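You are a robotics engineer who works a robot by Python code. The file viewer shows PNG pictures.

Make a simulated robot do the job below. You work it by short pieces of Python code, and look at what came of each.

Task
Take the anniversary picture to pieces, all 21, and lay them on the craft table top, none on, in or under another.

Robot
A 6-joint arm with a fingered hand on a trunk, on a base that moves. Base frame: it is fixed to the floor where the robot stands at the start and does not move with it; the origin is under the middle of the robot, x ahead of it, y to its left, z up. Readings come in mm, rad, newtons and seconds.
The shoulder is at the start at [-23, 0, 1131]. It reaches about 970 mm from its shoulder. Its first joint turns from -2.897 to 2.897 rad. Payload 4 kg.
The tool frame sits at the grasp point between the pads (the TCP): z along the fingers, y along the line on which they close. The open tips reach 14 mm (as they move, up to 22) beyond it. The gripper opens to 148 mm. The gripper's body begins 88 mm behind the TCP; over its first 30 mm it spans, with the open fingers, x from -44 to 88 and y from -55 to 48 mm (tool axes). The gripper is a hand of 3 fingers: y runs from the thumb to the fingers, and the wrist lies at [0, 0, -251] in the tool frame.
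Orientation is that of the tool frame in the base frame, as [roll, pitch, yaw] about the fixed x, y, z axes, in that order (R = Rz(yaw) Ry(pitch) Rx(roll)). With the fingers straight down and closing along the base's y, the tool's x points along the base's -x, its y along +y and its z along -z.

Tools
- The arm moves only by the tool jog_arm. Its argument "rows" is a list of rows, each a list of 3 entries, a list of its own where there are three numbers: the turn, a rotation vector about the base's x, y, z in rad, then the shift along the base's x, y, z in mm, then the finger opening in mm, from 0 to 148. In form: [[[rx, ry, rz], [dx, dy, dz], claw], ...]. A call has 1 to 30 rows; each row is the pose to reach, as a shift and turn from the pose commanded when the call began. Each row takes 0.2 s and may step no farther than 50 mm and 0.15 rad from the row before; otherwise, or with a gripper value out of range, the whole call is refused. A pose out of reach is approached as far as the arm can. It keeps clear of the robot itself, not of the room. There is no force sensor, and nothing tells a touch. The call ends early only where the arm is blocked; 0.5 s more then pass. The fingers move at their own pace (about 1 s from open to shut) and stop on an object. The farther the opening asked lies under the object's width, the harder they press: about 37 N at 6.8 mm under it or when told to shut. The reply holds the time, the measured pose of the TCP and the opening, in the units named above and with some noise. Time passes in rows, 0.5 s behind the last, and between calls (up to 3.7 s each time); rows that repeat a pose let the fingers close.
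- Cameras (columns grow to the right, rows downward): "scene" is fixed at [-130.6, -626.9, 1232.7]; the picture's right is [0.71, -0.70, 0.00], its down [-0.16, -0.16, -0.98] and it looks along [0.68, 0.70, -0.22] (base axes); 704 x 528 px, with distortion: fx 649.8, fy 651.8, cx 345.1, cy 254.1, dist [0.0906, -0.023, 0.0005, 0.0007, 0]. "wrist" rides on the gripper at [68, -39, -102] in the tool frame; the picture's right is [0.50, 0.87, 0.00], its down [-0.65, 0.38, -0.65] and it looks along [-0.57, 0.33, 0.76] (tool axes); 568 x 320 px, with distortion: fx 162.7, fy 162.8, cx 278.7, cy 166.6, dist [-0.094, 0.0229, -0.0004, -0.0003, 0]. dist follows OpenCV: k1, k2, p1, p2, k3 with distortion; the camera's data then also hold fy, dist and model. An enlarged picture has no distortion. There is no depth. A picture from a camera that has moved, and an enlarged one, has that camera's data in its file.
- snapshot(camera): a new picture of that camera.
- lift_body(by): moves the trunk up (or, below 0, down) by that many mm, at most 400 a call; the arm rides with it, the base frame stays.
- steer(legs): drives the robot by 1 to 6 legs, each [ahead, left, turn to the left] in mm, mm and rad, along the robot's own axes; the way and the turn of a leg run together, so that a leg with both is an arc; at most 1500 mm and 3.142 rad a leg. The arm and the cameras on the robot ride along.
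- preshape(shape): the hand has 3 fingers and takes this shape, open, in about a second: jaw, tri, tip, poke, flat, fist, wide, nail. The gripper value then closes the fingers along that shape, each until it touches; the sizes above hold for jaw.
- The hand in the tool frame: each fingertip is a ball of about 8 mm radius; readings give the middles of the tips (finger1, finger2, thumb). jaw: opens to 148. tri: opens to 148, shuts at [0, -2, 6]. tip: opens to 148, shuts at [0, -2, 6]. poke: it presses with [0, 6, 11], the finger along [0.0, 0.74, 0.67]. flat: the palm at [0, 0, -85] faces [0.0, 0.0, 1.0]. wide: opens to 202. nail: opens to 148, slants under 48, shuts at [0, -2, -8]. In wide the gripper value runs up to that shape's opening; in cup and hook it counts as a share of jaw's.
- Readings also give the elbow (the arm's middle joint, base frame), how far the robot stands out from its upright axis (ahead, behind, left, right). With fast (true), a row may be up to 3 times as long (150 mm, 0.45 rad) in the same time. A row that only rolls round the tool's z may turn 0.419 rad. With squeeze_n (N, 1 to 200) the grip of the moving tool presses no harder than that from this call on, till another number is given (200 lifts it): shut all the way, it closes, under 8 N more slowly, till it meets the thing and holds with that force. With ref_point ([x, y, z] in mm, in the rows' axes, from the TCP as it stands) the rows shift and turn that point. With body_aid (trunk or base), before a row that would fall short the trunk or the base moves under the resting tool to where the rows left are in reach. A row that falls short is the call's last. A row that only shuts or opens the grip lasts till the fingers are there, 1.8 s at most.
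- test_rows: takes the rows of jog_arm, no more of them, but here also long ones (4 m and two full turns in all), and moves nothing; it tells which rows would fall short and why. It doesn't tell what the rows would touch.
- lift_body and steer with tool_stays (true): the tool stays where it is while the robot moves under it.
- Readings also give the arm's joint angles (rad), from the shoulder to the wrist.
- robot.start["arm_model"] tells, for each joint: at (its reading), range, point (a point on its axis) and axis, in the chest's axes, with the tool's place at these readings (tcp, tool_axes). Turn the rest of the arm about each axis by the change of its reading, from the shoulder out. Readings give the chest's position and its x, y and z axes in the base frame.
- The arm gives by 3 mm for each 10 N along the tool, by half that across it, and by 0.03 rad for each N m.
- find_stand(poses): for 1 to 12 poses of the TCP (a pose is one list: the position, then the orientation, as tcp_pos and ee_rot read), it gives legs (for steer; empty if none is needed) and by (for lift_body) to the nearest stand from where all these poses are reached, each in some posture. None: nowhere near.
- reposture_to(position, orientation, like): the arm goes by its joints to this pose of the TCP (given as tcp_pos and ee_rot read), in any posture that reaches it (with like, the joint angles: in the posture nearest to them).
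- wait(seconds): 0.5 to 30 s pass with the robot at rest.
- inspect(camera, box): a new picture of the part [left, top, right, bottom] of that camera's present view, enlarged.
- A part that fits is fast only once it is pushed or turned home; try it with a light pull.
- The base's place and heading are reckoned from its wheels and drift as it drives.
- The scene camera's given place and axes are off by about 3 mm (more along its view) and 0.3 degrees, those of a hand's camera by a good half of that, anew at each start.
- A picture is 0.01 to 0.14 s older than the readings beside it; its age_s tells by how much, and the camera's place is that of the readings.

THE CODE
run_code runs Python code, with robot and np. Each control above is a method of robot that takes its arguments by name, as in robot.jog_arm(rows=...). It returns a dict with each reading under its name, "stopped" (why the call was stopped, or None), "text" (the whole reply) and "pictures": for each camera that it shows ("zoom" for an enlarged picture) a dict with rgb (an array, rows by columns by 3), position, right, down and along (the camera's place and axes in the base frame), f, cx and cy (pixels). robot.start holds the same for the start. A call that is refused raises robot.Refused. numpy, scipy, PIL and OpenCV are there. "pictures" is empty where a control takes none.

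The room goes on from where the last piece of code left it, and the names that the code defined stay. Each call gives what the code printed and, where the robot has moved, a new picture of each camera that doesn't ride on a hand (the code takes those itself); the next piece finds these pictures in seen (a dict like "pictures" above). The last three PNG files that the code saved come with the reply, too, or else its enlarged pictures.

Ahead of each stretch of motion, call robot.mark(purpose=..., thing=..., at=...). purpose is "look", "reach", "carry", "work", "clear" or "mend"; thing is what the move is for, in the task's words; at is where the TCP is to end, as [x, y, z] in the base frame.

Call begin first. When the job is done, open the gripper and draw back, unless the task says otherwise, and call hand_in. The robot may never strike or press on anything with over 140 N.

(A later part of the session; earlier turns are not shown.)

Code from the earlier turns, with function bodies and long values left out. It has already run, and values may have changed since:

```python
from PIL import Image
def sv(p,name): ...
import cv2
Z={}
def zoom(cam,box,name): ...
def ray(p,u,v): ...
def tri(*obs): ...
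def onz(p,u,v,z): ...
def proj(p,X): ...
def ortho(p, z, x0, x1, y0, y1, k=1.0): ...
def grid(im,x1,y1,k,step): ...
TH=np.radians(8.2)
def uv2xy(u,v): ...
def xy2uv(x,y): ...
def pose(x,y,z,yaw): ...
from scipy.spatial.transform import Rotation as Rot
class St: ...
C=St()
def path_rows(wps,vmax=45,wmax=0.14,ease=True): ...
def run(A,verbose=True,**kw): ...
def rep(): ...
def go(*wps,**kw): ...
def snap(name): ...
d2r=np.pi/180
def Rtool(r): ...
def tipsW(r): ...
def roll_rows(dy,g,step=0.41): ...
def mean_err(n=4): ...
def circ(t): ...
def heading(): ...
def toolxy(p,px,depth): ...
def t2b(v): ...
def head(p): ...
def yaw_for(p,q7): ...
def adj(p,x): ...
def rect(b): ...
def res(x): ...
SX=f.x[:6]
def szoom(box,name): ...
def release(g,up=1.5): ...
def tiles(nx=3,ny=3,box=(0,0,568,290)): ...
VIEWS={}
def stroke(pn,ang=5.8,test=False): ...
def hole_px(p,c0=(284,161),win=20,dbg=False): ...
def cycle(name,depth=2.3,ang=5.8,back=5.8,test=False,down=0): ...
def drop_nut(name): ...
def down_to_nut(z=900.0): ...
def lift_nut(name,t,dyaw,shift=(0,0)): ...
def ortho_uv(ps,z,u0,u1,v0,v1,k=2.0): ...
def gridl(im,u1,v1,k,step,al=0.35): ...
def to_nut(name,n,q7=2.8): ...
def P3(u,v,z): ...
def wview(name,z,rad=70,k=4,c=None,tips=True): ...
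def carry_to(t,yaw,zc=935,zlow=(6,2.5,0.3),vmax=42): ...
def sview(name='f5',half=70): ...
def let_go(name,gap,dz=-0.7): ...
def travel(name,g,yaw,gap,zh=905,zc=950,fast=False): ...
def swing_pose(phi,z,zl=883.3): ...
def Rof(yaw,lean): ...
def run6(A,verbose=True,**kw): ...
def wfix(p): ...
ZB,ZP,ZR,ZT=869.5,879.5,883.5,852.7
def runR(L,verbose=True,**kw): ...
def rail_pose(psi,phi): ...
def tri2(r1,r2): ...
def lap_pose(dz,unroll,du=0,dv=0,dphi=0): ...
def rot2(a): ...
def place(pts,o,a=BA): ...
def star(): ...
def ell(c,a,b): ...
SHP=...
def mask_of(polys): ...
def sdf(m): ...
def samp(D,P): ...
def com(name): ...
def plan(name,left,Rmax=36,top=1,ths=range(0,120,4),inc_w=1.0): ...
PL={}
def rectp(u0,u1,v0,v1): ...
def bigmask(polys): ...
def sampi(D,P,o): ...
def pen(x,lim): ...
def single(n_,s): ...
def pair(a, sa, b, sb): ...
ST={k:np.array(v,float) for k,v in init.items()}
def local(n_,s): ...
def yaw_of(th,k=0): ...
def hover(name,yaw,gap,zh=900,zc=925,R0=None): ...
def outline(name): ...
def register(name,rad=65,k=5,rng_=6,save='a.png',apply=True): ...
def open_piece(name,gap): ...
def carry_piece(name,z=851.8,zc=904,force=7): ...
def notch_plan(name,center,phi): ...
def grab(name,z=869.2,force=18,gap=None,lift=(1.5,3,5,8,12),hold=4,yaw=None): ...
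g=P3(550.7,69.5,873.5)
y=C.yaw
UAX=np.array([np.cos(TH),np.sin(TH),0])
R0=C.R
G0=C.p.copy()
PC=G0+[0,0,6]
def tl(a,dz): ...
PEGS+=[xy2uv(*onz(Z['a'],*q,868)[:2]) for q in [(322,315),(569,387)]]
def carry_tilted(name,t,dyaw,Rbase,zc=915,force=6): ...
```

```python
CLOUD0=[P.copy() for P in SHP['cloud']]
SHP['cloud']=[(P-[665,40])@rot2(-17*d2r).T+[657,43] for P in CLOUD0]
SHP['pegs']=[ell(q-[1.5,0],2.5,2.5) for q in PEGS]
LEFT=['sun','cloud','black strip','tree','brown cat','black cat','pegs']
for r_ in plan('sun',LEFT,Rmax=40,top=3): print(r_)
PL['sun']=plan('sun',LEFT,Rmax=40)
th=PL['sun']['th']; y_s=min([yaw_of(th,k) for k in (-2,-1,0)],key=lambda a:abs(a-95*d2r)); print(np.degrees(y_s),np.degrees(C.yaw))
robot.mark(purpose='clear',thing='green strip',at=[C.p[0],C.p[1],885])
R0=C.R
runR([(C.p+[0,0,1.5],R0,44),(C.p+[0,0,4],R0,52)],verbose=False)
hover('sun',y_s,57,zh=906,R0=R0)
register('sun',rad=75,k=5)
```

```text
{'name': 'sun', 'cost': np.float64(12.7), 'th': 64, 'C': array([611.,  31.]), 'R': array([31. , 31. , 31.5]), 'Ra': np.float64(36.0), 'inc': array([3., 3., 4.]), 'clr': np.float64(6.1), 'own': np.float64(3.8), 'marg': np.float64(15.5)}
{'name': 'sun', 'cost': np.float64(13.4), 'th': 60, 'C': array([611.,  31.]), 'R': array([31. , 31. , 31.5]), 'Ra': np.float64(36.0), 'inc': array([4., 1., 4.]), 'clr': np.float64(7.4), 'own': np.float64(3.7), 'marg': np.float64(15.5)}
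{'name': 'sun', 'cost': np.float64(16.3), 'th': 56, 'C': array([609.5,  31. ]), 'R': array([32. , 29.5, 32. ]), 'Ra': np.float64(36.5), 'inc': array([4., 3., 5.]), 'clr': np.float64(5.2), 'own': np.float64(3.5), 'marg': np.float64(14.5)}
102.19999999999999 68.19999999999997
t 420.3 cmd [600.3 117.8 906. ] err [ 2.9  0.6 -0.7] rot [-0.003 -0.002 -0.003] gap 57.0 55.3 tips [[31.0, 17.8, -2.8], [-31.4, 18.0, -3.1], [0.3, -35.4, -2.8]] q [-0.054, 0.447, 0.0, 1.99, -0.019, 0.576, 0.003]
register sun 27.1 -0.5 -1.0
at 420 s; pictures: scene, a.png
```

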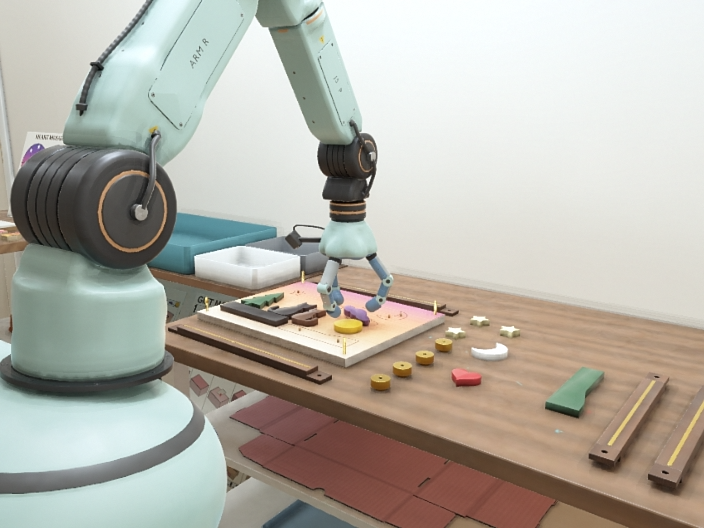

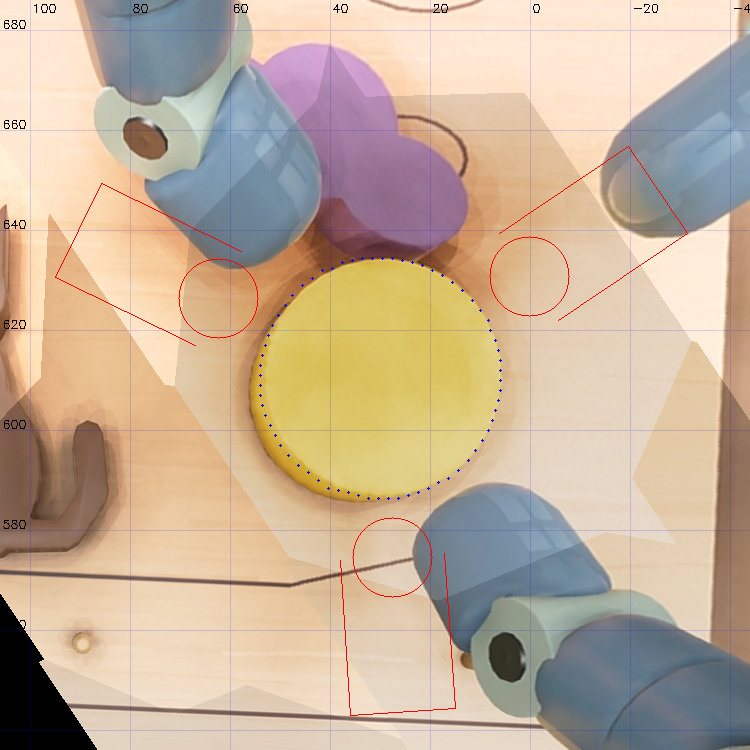

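```python
def tipz(gap): return -8.2+max(0,gap-48)*0.6
def grab2(name,force=15,lift=(2,4,6.5,9.5,13),hold=3,gap=None,yaw=None,gclose=48):
    gp=C.g if gap is None else gap; y0=C.yaw; y=y0 if yaw is None else yaw
    z=876.6+tipz(gp); zc=876.4+tipz(gclose); g=P3(*(PL[name]['C']+C.reg),z); p=C.p.copy()
    robot.mark(purpose='reach',thing=name,at=[g[0],g[1],zc])
    big=abs(y-y0)>0.02 or gp!=C.g or np.linalg.norm((g-p)[:2])>5
    pre=[[*(0.6*p+0.4*g)[:2],p[2]-2,y0+0.4*(y-y0),gp],[*(0.1*p+0.9*g)[:2],p[2]-5,y0+0.9*(y-y0),gp],[g[0],g[1],z+21,y,gp]] if big else [[*(0.25*p+0.75*g)[:2],p[2]-5,y,gp]]
    run(pre+[[g[0],g[1],z+15,y,gp],[g[0],g[1],z+6,y,gp],[g[0],g[1],z+1.5,y,gp],[*g,y,gp]])
    zoom('wrist',[190,80,370,215],'wa')
    tz=[round(float(t[2]),1) for t in tipsW(C.last)]; print('tips z',tz)
    assert max(tz)<879.5, 'a finger stands on something'
    A=[]
    if gp>gclose+3: A=[[g[0],g[1],(z+zc)/2,y,(gp+gclose)/2],[g[0],g[1],zc,y,gclose]]
    run(A+[[g[0],g[1],zc,y,0]]*hold,squeeze_n=force)
    print('tips',[(xy2uv(*t[:2]).round(1),round(float(t[2]),1)) for t in tipsW(C.last)])
    robot.mark(purpose='work',thing=name,at=[g[0],g[1],zc+lift[-1]])
    run([[g[0],g[1],zc+k,y,0] for k in lift])
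    zoom('wrist',[190,80,370,215],'wb'); sview(half=50)
C.reg=C.reg+[-0.7,0]
grab2('sun')
```

```text
t 421.7 cmd [599.3 116.7 873.8] err [ 2.1 -1.4 -0.5] rot err [-0.002  0.001 -0.003] gap 57.0 55.3 tips [[31.0, 17.8, -2.8], [-31.4, 18.0, -3.1], [0.3, -35.4, -2.8]] q7 -0.003
tips z [876.1, 876.5, 876.0]
t 423.1 cmd [599.3 116.7 868.2] err [ 2.2 -0.8 -1. ] rot err [-0.002  0.001 -0.005] gap 0.0 40.4 tips [[24.6, 14.7, -8.4], [-23.6, 13.8, -8.0], [0.1, -28.6, -7.6]] q7 -0.003
tips [(array([624.9,  54.4]), 875.6), (array([627.2,   6.3]), 875.2), (array([583.3,  27.2]), 874.8)]
t 424.6 cmd [599.3 116.7 881.2] err [0.1 0.8 0.2] rot err [-0.002  0.001 -0.003] gap 0.0 40.6 tips [[24.6, 14.7, -8.4], [-24.7, 14.4, -8.4], [0.1, -28.6, -7.6]] q7 -0.002
at 425 s; pictures: scene, wa.png, wb.png, f5.png
```

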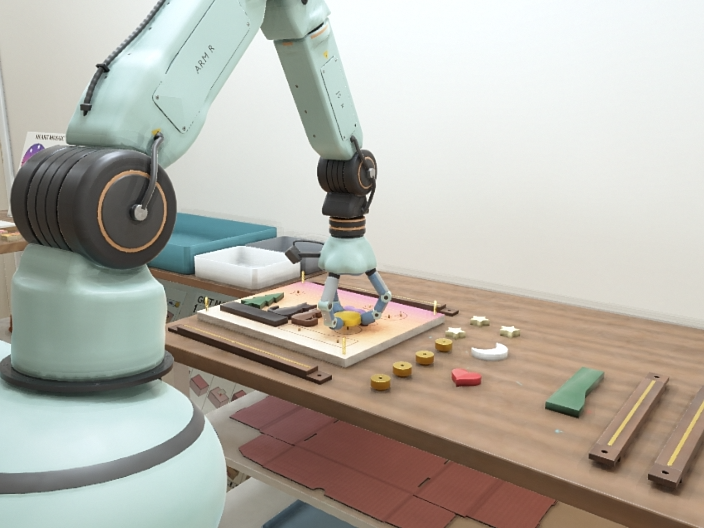

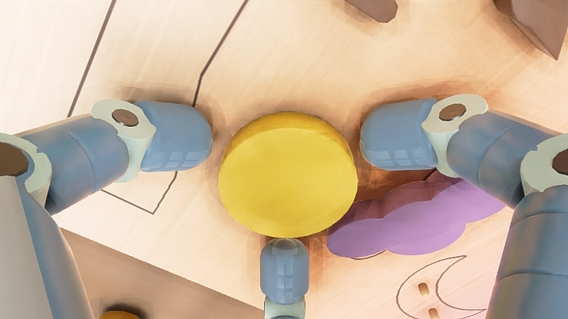

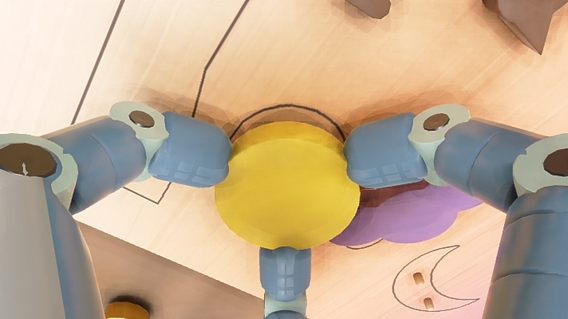

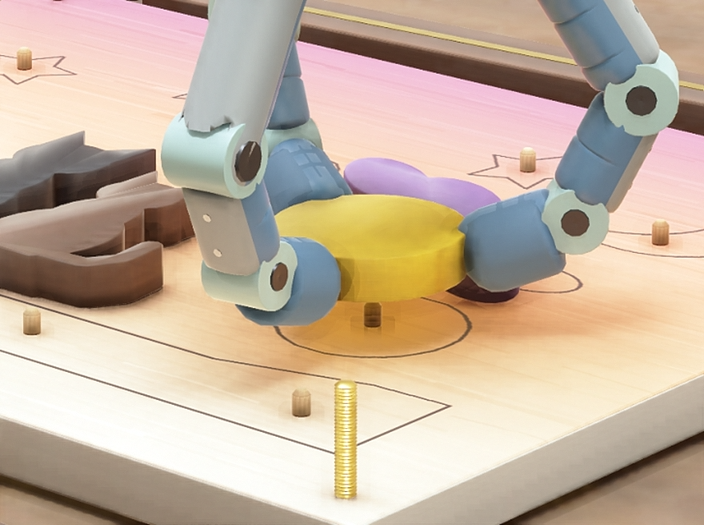

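```python
PEGS+=[np.array([612,30.])]
ST['sun']=np.array([485,-200,-48*d2r])
carry_piece('sun',z=850.9,zc=908)
szoom([335,298,385,336],'a')
Image.fromarray(gridl(ortho_uv(VIEWS['sun'],882,600,720,-20,110,6),720,110,6,10,0.2)).save('b.png')
```

```text
t 427.1 cmd [ 508.6 -128.8  850.9] err [ 1.7 -0.1 -1. ] rot err [-0.002  0.     0.005] gap 0.0 42.1 tips [[25.3, 14.8, -7.4], [-24.9, 15.0, -9.2], [0.1, -28.6, -7.6]] q7 -0.002
tips z [857.3, 859.1, 857.5]
at 427 s; pictures: scene, f5.png, a.png, b.png
```

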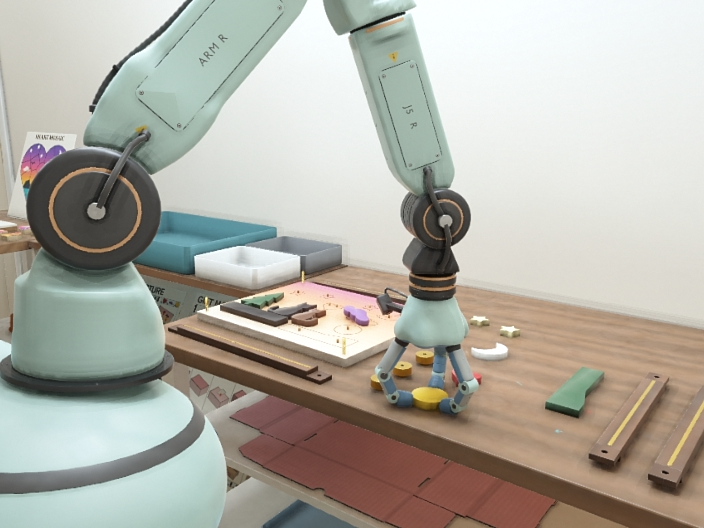

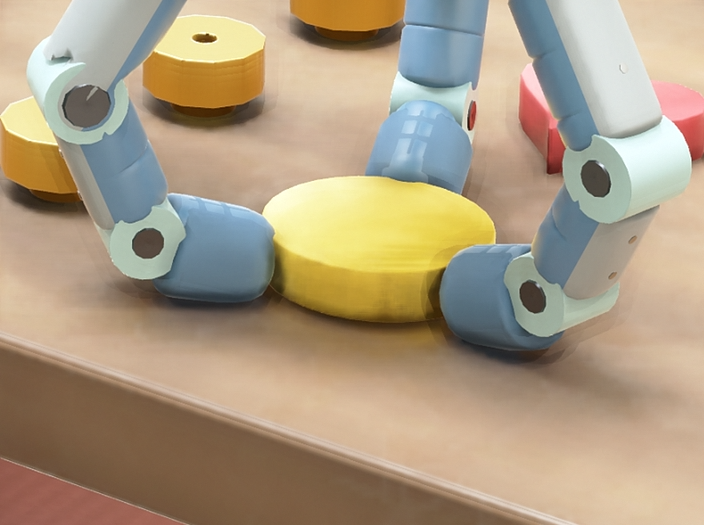

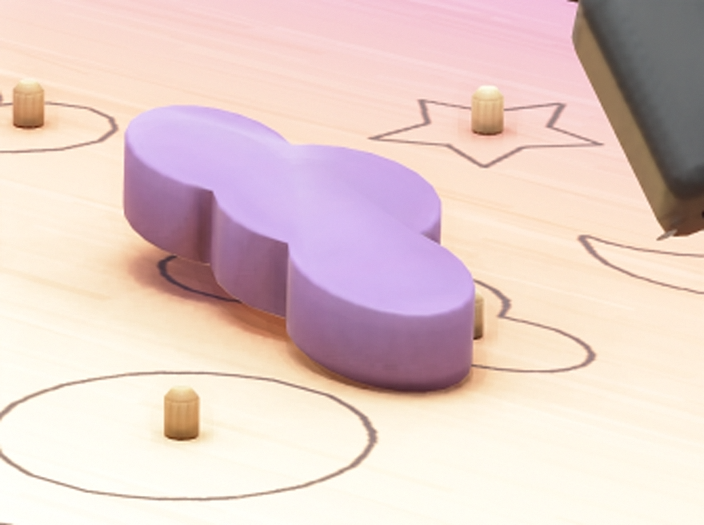

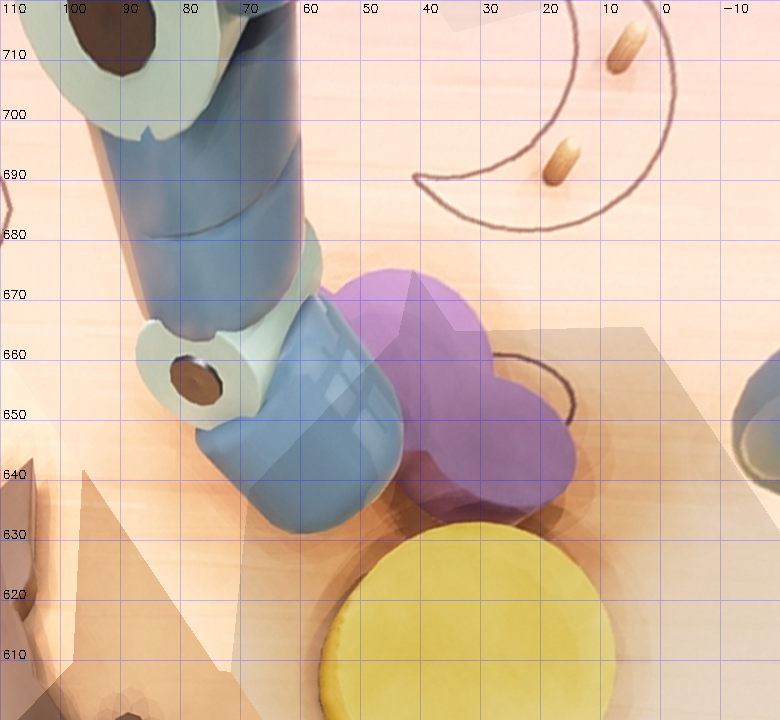

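```python
robot.mark(purpose='clear',thing='sun',at=[C.p[0],C.p[1],885])
run([[*(C.p+[0,0,1.2]),C.yaw,47],[*(C.p+[0,0,4.5]),C.yaw,54]],verbose=False)
def cloud_pose(o,a):
    SHP['cloud']=[(P-[665,40])@rot2(a*d2r).T+o for P in CLOUD0]
    PL['cloud']=dict(name='cloud',th=28+a,C=np.array([0.3,-10])@rot2(a*d2r).T+o,Ra=33.5)
cloud_pose(np.array([656.5,42.5]),-19)
hover('cloud',yaw_of(9,-1),51,zh=908)
robot.mark(purpose='mend',thing='cloud',at=P3(*PL['cloud']['C'],871).tolist())
def ortho_fn(ps,zf,u0,u1,v0,v1,k):
    us=np.arange(u1,u0,-1/k); vs=np.arange(v1,v0,-1/k); U,V=np.meshgrid(us,vs,indexing='ij')
    X,Y=uv2xy(U,V); P=np.c_[X.ravel(),Y.ravel(),zf(U,V).ravel()]
    out=np.zeros(U.shape+(3,),np.uint8); best=np.full(U.shape,-1.0)
    for p in ps:
        uv=proj(p,P).reshape(U.shape+(2,)).astype(np.float32); h,w=p['rgb'].shape[:2]
        m=np.minimum(np.minimum(uv[...,0],w-1-uv[...,0]),np.minimum(uv[...,1],h-1-uv[...,1]))
        im=cv2.remap(p['rgb'],uv[...,0],uv[...,1],cv2.INTER_CUBIC); sel=(m>0)&(m>best); out[sel]=im[sel]; best[sel]=m[sel]
    return out
_ortho=ortho_uv
ortho_uv=lambda ps,z,u0,u1,v0,v1,k=2.0: ortho_fn(ps,lambda U,V: ZP+0.145*((U-645)*0.33+(V-12)*0.945),u0,u1,v0,v1,k)
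register('cloud',rad=65,k=5); ortho_uv=_ortho
```

```text
t 430.2 cmd [642.1 125.8 908. ] err [ 1.4 -0.3 -0.9] rot err [-0.002  0.003  0.   ] gap 51.0 51.0 tips [[29.1, 16.7, -6.0], [-29.9, 16.0, -6.2], [-0.2, -33.0, -6.4]] q7 0.955
register cloud 25.4 -1.0 2.0
at 430 s; pictures: scene, a.png
```

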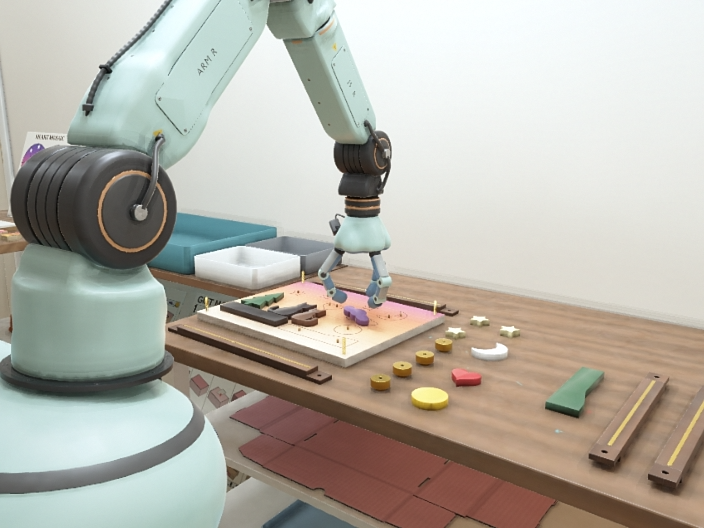

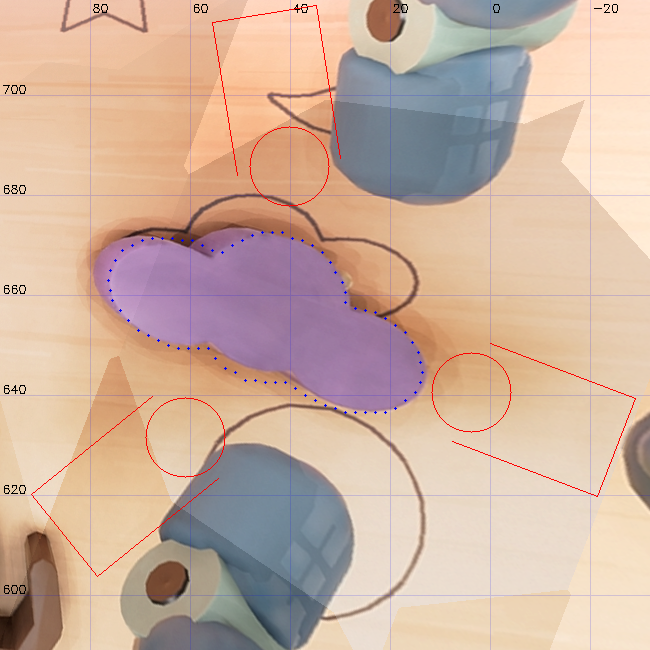

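```python
import inspect as _ins
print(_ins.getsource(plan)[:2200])
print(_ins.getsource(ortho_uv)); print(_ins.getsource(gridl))
register('cloud')
sview('f5',70)
```

```text
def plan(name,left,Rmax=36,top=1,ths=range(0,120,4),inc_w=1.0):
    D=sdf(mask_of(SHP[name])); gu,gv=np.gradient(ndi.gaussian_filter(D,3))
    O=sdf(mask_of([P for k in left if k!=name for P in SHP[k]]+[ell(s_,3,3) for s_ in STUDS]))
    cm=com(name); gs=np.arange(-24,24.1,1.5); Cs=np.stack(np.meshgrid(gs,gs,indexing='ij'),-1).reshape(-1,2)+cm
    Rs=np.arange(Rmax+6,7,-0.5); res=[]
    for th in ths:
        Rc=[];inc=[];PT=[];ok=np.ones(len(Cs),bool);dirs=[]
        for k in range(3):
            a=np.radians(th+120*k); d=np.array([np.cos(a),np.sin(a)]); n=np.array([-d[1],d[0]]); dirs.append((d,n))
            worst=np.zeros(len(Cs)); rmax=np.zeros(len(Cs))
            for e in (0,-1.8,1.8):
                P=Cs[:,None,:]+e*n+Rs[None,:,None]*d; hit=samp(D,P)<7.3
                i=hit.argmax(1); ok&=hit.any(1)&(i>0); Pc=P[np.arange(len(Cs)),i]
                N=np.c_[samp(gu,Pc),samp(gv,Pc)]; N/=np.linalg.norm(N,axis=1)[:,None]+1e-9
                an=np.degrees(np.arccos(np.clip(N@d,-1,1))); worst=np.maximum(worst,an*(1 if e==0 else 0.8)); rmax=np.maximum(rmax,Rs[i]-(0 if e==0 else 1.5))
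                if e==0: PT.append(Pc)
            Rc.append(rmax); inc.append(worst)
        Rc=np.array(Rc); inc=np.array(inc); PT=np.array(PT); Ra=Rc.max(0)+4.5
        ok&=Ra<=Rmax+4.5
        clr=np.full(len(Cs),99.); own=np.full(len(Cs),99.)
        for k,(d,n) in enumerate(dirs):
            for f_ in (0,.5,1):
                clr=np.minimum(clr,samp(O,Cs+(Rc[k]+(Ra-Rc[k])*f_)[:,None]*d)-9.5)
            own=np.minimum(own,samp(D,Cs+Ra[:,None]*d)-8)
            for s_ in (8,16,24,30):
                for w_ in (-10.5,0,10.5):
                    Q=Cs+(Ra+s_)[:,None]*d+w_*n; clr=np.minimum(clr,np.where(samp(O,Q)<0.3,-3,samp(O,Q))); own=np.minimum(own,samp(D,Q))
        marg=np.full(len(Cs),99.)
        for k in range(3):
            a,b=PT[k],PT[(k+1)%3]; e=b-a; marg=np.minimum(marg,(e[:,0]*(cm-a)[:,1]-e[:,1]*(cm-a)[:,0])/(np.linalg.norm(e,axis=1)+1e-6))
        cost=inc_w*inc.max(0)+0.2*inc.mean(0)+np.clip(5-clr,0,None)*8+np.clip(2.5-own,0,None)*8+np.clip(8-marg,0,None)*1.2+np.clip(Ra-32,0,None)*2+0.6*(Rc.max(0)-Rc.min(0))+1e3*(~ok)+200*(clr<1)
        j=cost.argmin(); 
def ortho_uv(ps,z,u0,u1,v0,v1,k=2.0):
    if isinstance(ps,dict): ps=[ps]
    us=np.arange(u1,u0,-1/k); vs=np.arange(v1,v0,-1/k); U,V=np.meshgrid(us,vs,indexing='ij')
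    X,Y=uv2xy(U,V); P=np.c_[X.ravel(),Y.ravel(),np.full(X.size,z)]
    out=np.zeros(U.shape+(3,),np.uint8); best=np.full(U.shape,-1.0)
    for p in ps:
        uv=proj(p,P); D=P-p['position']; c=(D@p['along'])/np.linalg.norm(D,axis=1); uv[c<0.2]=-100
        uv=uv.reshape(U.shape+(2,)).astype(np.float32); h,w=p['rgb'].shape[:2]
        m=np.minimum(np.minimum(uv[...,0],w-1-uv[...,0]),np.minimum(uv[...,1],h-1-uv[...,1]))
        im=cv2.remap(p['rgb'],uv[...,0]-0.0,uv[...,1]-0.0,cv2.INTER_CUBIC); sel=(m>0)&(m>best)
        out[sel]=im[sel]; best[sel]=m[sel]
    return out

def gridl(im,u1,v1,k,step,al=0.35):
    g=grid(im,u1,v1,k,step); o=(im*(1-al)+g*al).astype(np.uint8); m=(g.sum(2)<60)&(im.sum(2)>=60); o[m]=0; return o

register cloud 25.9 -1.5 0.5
at 430 s; pictures: a.png, f5.png
```

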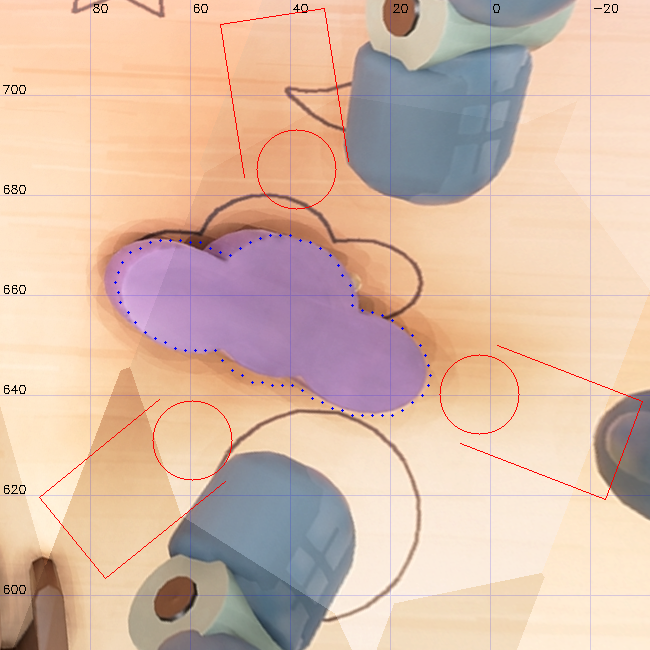

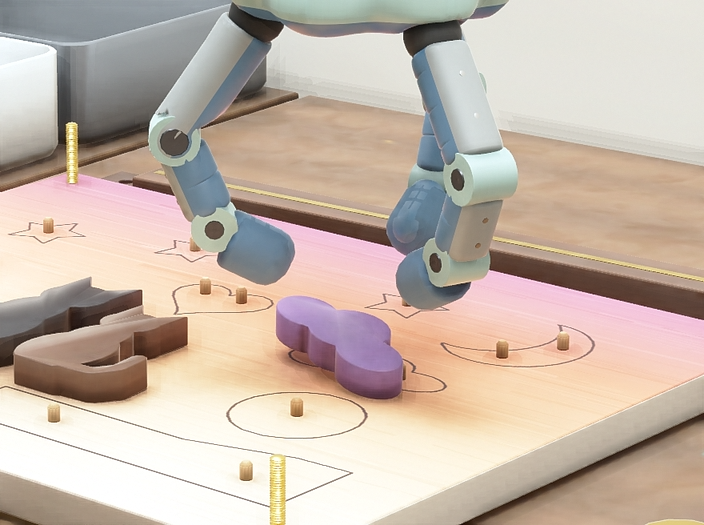

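```python
C.reg=np.array([-1.2,1.3])
C.R=Rof(C.yaw,0); R0=C.R
def tlu(a): return Rot.from_rotvec(np.radians(a)*UAX)
g=P3(*(PL['cloud']['C']+C.reg),872.4); zc=870.2
robot.mark(purpose='mend',thing='cloud',at=[g[0],g[1],zc])
p=C.p.copy()
L=[([*(0.4*p+0.6*g)[:2],901],tlu(1.5)*R0,51),([g[0],g[1],890],tlu(3.3)*R0,51),([g[0],g[1],880],tlu(4)*R0,51),([g[0],g[1],874.5],tlu(4)*R0,51),(g,tlu(4)*R0,51)]
runR(L)
print('tips',[(xy2uv(*t[:2]).round(1),round(float(t[2]),1)) for t in tipsW(C.last)])
zoom('wrist',[190,80,370,215],'wa'); sview(half=50)
```

```text
t 431.6 cmd [640.8 126.9 872.4] err [ 1.1 -1.6  0.2] rot [ 0.    -0.001  0.   ] gap 51 51.0 tips [[29.1, 16.7, -6.0], [-29.9, 16.0, -6.2], [-0.2, -33.0, -6.4]] q [-0.014, 0.585, 0.0, 1.847, 0.12, 0.585, 0.805]
tips [(array([686.3,  37.4]), 879.0), (array([640. ,   0.9]), 876.6), (array([632.3,  57.5]), 880.7)]
at 432 s; pictures: scene, wa.png, f5.png
```

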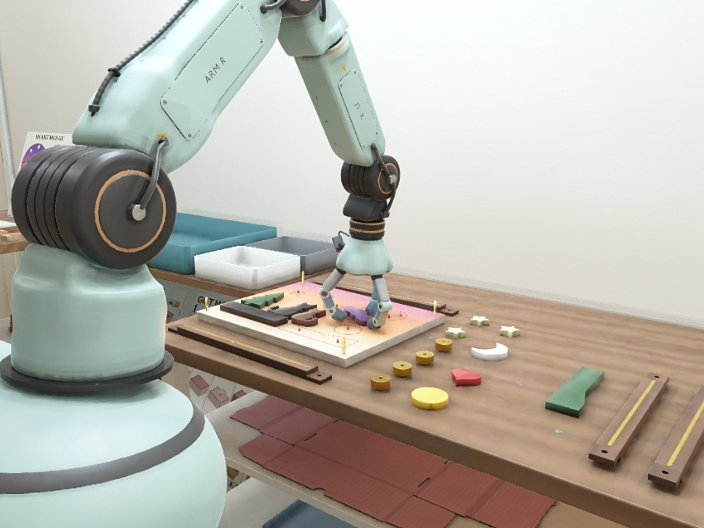

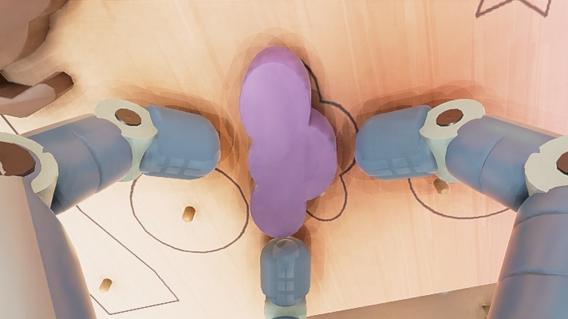

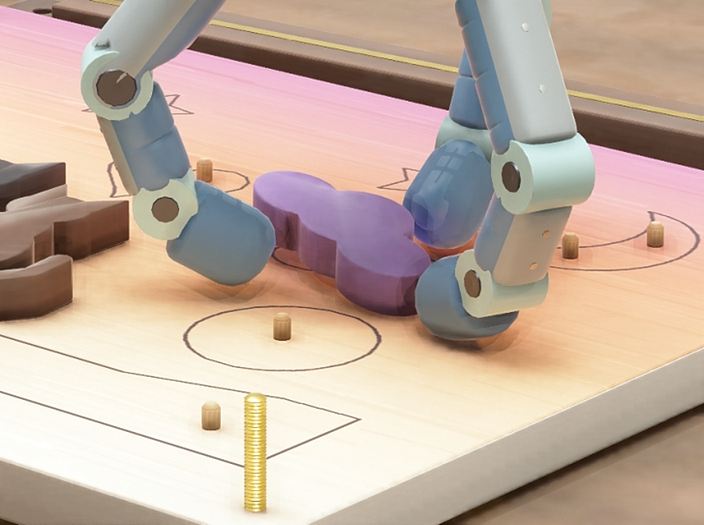

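```python
Rg=C.R; gz=np.array([g[0],g[1],zc])
runR([(gz,Rg,47.5)]+[(gz,Rg,0)]*3,squeeze_n=5)
print('tips',[(xy2uv(*t[:2]).round(1),round(float(t[2]),1)) for t in tipsW(C.last)])
zoom('wrist',[190,80,370,215],'wa')
g0=C.last['finger_gap']
if g0>25:
    runR([(gz+[0,0,k],tlu(a)*R0,0) for k,a in ((3,4),(8,3.5),(15,2))])
zoom('wrist',[190,80,370,215],'wb'); sview(half=50)
```

```text
t 433.7 cmd [640.8 126.9 870.2] err [ 1.9 -0.4  0.2] rot [ 0.    -0.001  0.   ] gap 0 22.8 tips [[13.3, 8.0, -9.8], [-14.1, 7.8, -8.9], [-0.3, -21.8, -8.1]] q [-0.017, 0.59, 0.0, 1.845, 0.12, 0.579, 0.806]
tips [(array([669.5,  35. ]), 880.3), (array([648.1,  18. ]), 878.2), (array([640.2,  49.7]), 879.6)]
at 434 s; pictures: scene, wa.png, wb.png, f5.png
```

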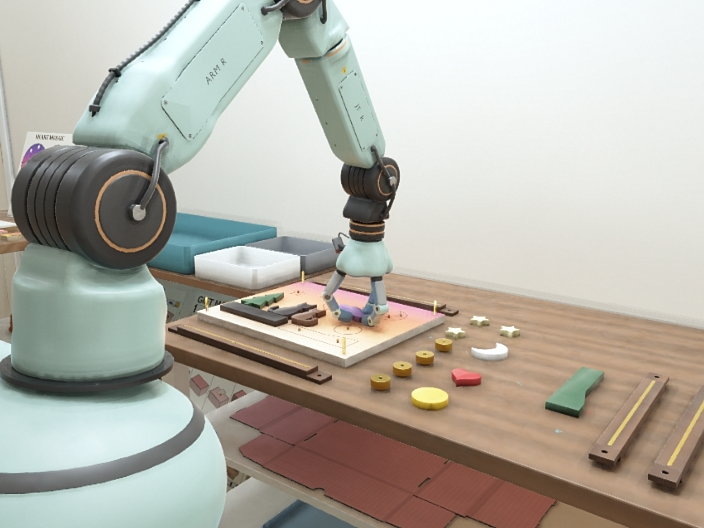

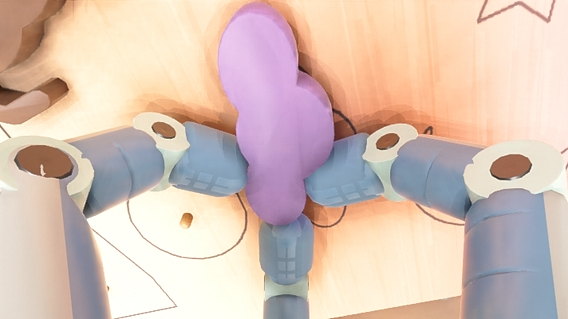

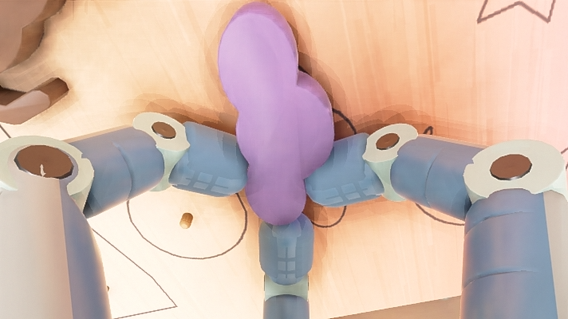

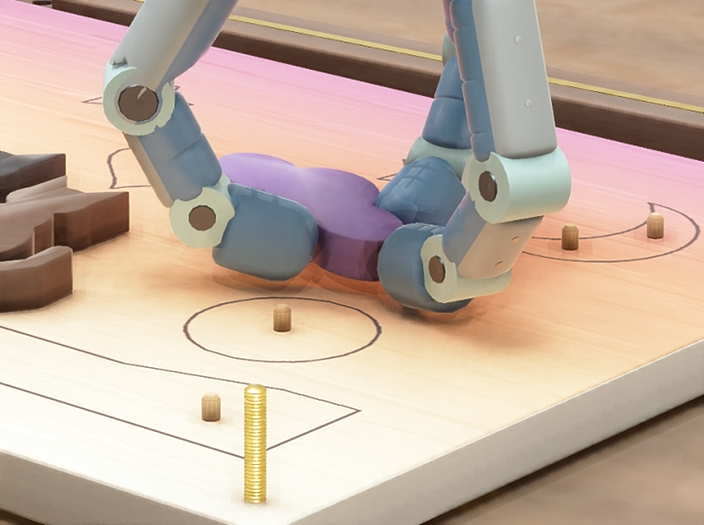

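```python
runR([(gz+[0,0,k],tlu(a)*R0,0) for k,a in ((3,4),(8,3),(16,1))])
print('tips',[(xy2uv(*t[:2]).round(1),round(float(t[2]),1)) for t in tipsW(C.last)])
zoom('wrist',[190,60,370,215],'wb'); sview(half=50)
wview('a',896,rad=65,k=5)
```

```text
t 434.8 cmd [640.8 126.9 886.2] err [ 2.5 -0.6  1.7] rot [0.002 0.002 0.   ] gap 0 21.2 tips [[13.3, 8.0, -9.8], [-12.8, 8.6, -9.0], [0.2, -21.7, -9.6]] q [-0.042, 0.56, 0.0, 1.836, 0.024, 0.62, 0.911]
tips [(array([670.1,  35.2]), 897.7), (array([650.2,  18.3]), 896.6), (array([641.2,  50. ]), 897.9)]
at 435 s; pictures: scene, wb.png, f5.png, a.png
```

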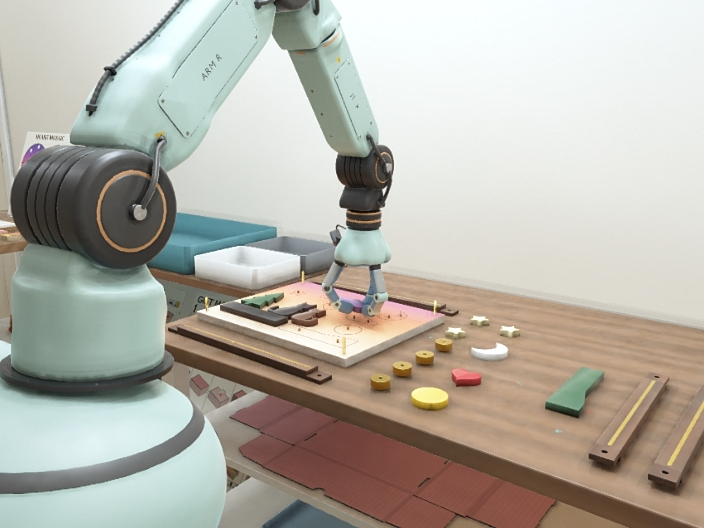

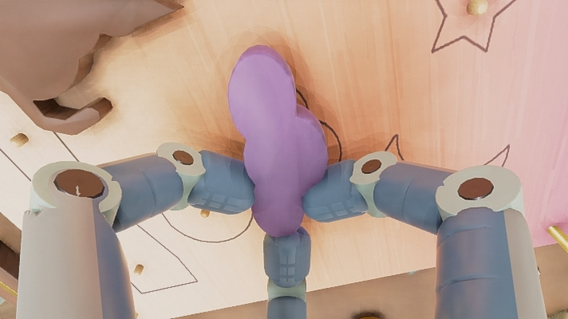

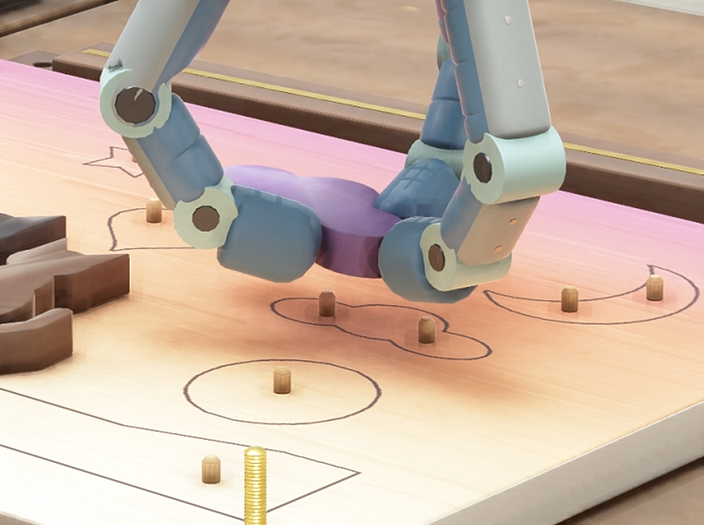

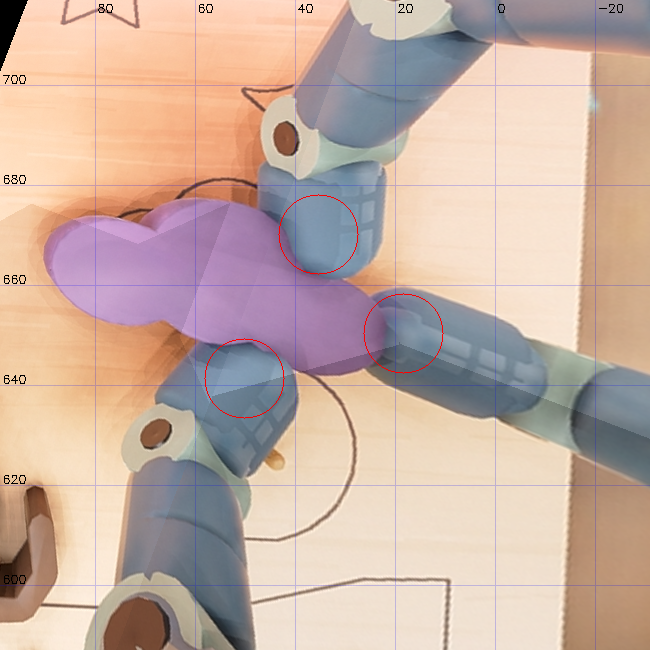

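```python
TS=[]
for bx in [(350,290,470,380),(460,290,580,380),(570,290,690,380),(350,370,470,460),(460,370,580,460),(570,370,704,470),(460,440,580,528),(570,440,704,528)]:
    TS.append(adj(robot.inspect(camera='scene',box=list(bx))['pictures']['zoom'],SX))
im=gridl(ortho_uv(TS,861,400,900,-560,-40,1.8),900,-40,1.8,50,0.25); Image.fromarray(im).save('a.png')
print(C.yaw, C.last['joint angles'])
print({k:len(v) for k,v in SHP.items()})
for k in ['black strip','tree','brown cat','black cat','cloud']:
    P=np.vstack(SHP[k]); print(k,P.min(0).round(),P.max(0).round(),com(k).round())
```

```text
0.8237954069413234 [-0.042, 0.56, 0.0, 1.836, 0.024, 0.62, 0.911]
{'left star': 1, 'middle star': 1, 'right star': 1, 'heart': 1, 'moon': 1, 'sun': 1, 'cloud': 3, 'tree': 1, 'black cat': 1, 'brown cat': 1, 'green strip': 1, 'black strip': 1, 'pegs': 11}
black strip [545. 131.] [582. 278.] [563. 205.]
tree [584. 221.] [681. 274.] [625. 246.]
brown cat [578.  87.] [647. 132.] [606. 114.]
black cat [580. 141.] [662. 196.] [613. 161.]
cloud [637.  12.] [673.  74.] [656.  43.]
at 435 s; pictures: a.png
```

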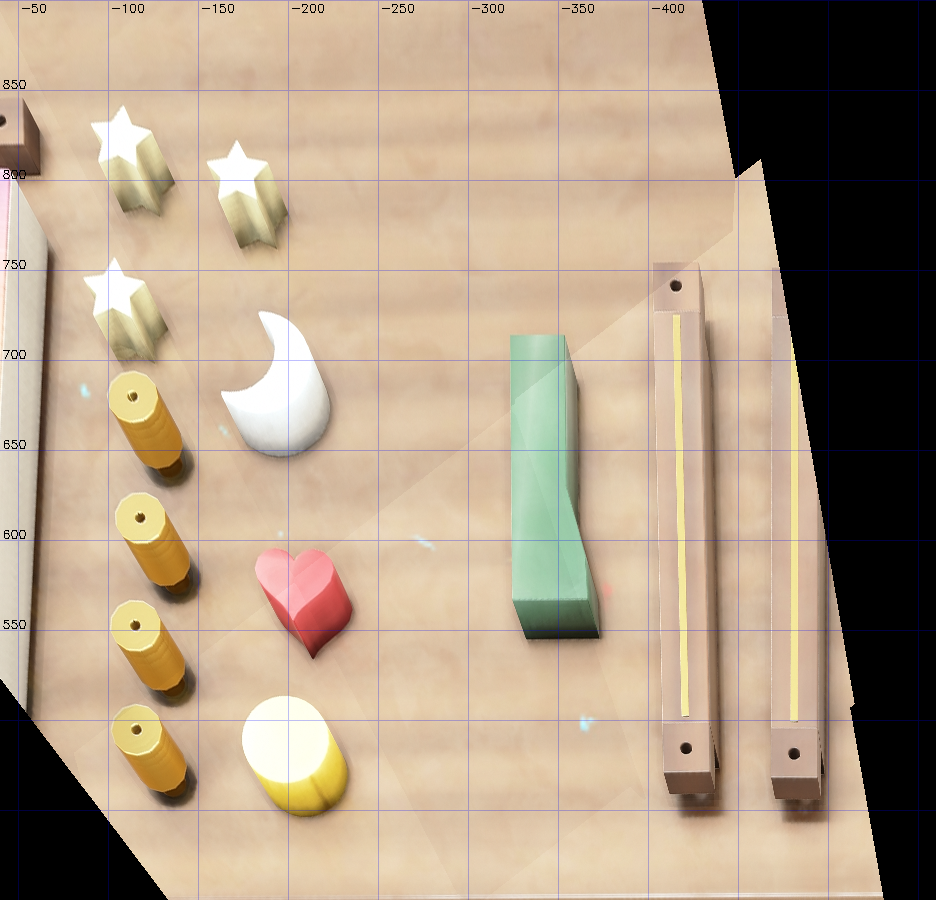

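```python
t=P3(606,-265,850.7)
carry_tilted('cloud',t,np.radians(-69),Rof(C.yaw,0),zc=903,force=5)
print([(i,np.round(xy2uv(*l[0][:2])),round(l[0][2],1),round(np.degrees(l[1]),1),l[2],l[5],l[6]) for i,l in enumerate(C.log) if abs(xy2uv(*l[0][:2])[0]-550)<8 and abs(xy2uv(*l[0][:2])[1]-70)<25][-8:])
```

```text
t 437.9 cmd [ 637.6 -175.9  850.7] err [-0.7  1.6  0.4] rot [0.003 0.002 0.001] gap 0 19.8 tips [[12.6, 8.1, -9.6], [-13.3, 8.2, -7.9], [-0.1, -21.7, -7.9]] q [0.546, 0.698, 0.0, 1.724, 0.117, 0.614, 1.456]
tips z [860.6, 859.0, 859.0]
[(178, array([550.,  70.]), np.float64(904.0), np.float64(155.9), np.float64(58.0), 57.5, [[32.3, 18.8, -1.3], [-31.4, 18.9, -2.6], [-0.1, -36.2, -2.1]]), (179, array([551.,  70.]), np.float64(872.5), np.float64(155.9), np.float64(58.0), 57.4, [[32.3, 18.8, -1.3], [-31.4, 18.9, -2.6], [-0.8, -36.2, -3.4]]), (180, array([551.,  70.]), np.float64(871.0), np.float64(155.9), np.float64(58.0), 57.5, [[32.3, 18.8, -1.3], [-31.4, 18.9, -2.6], [-0.8, -36.2, -3.4]]), (181, array([551.,  70.]), np.float64(868.2), np.float64(155.9), np.float64(48.0), 39.7, [[24.2, 12.8, -8.2], [-24.6, 14.1, -7.9], [0.8, -30.5, -8.3]]), (182, array([551.,  70.]), np.float64(868.2), np.float64(155.9), np.float64(0.0), 37.9, [[20.9, 9.4, -10.6], [-23.4, 14.2, -8.5], [0.6, -27.9, -7.9]]), (183, array([551.,  70.]), np.float64(876.0), np.float64(155.9), np.float64(0.0), 36.6, [[18.7, 6.9, -12.0], [-24.8, 13.8, -8.7], [-0.3, -27.3, -8.3]])]
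at 438 s; pictures: scene, wb.png, f5.png
```

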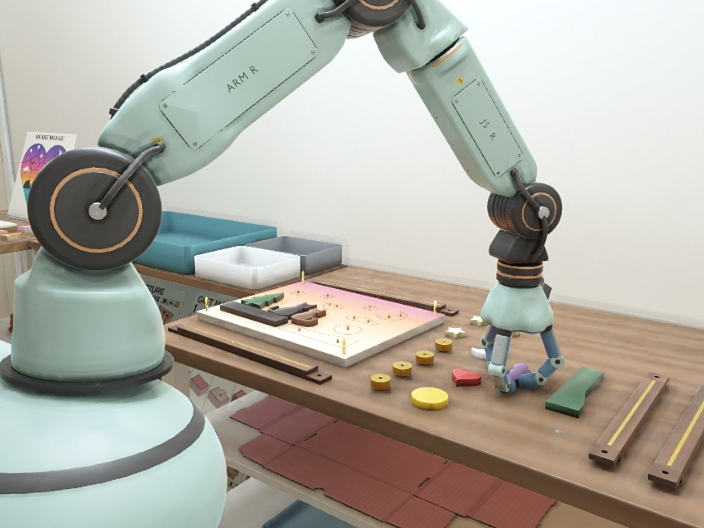

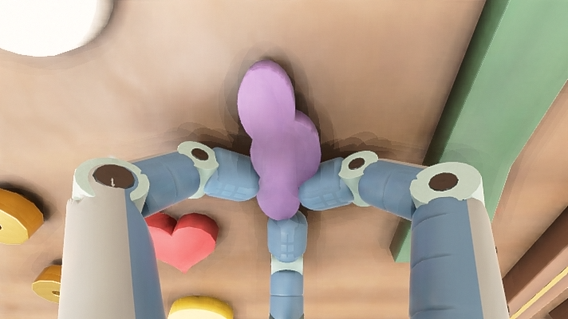

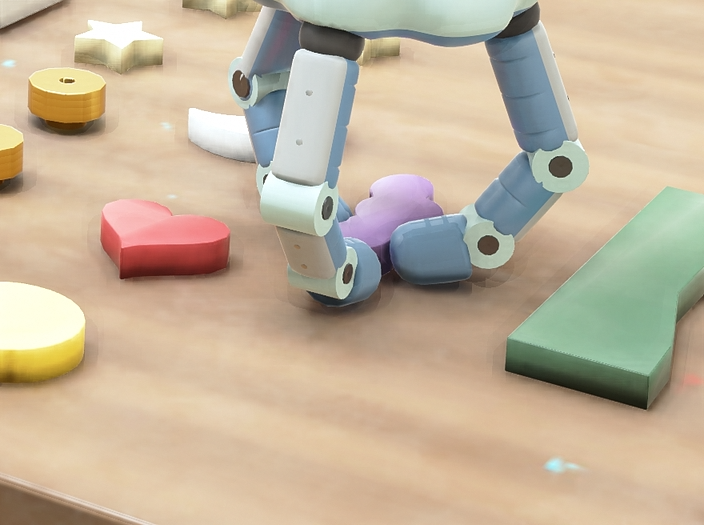

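```python
open_piece('cloud',36)
PL['black strip']=dict(name='black strip',th=-2.3,C=np.array([554.,209.]),Ra=37)
hover('black strip',yaw_of(-2.3,0),58,zh=906,zc=925)
register('black strip',rad=85,k=4)
sview('f5',70)
```

```text
t 444.6 cmd [518.5 285.9 906. ] err [ 0.3  0.9 -2.2] rot err [-0.002  0.002  0.004] gap 58.0 56.9 tips [[31.8, 17.9, -3.5], [-32.3, 18.5, -2.0], [0.2, -37.4, -3.4]] q7 -0.443
register black strip 19.2 1.5 -0.5
at 445 s; pictures: scene, a.png, f5.png
```

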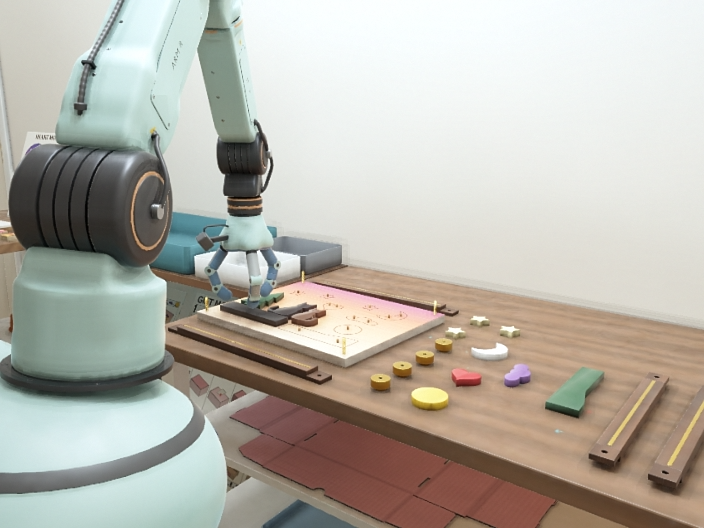

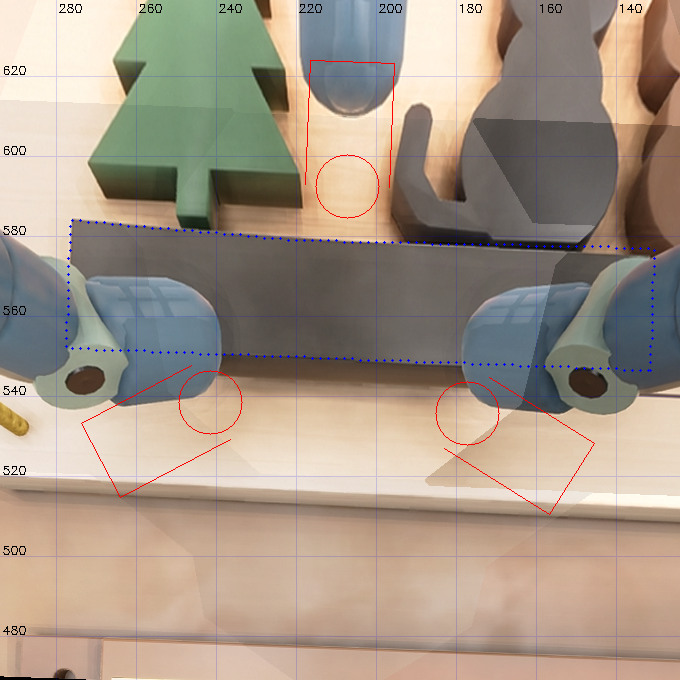

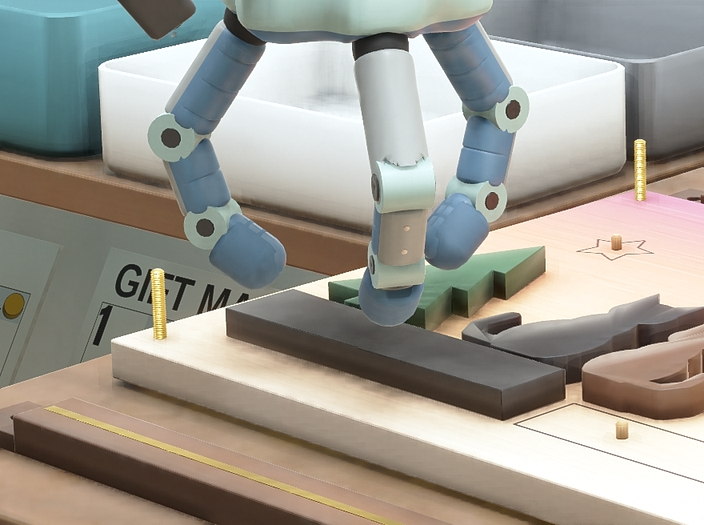

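```python
y=C.yaw; g=P3(555.3,208.7,874.4)
robot.mark(purpose='reach',thing='black strip',at=[g[0],g[1],868.2])
run([[g[0],g[1],z_,y,58] for z_ in (900,889,881,876.5,874.4)])
print('tips',[(xy2uv(*t[:2]).round(1),round(float(t[2]),1)) for t in tipsW(C.last)])
zoom('wrist',[170,80,390,235],'wa'); sview(half=50)
wview('a',ZP,rad=60,k=5)
```

```text
t 445.9 cmd [519.9 285.8 874.4] err [ 0.6 -0.6 -0.2] rot err [-0.001  0.002  0.   ] gap 58.0 56.9 tips [[31.8, 17.9, -3.5], [-32.3, 18.5, -2.0], [0.9, -36.1, -2.9]] q7 -0.435
tips [(array([538.5, 240.2]), 877.6), (array([593. , 206.4]), 876.3), (array([535.8, 178. ]), 877.1)]
at 446 s; pictures: scene, wa.png, f5.png, a.png
```

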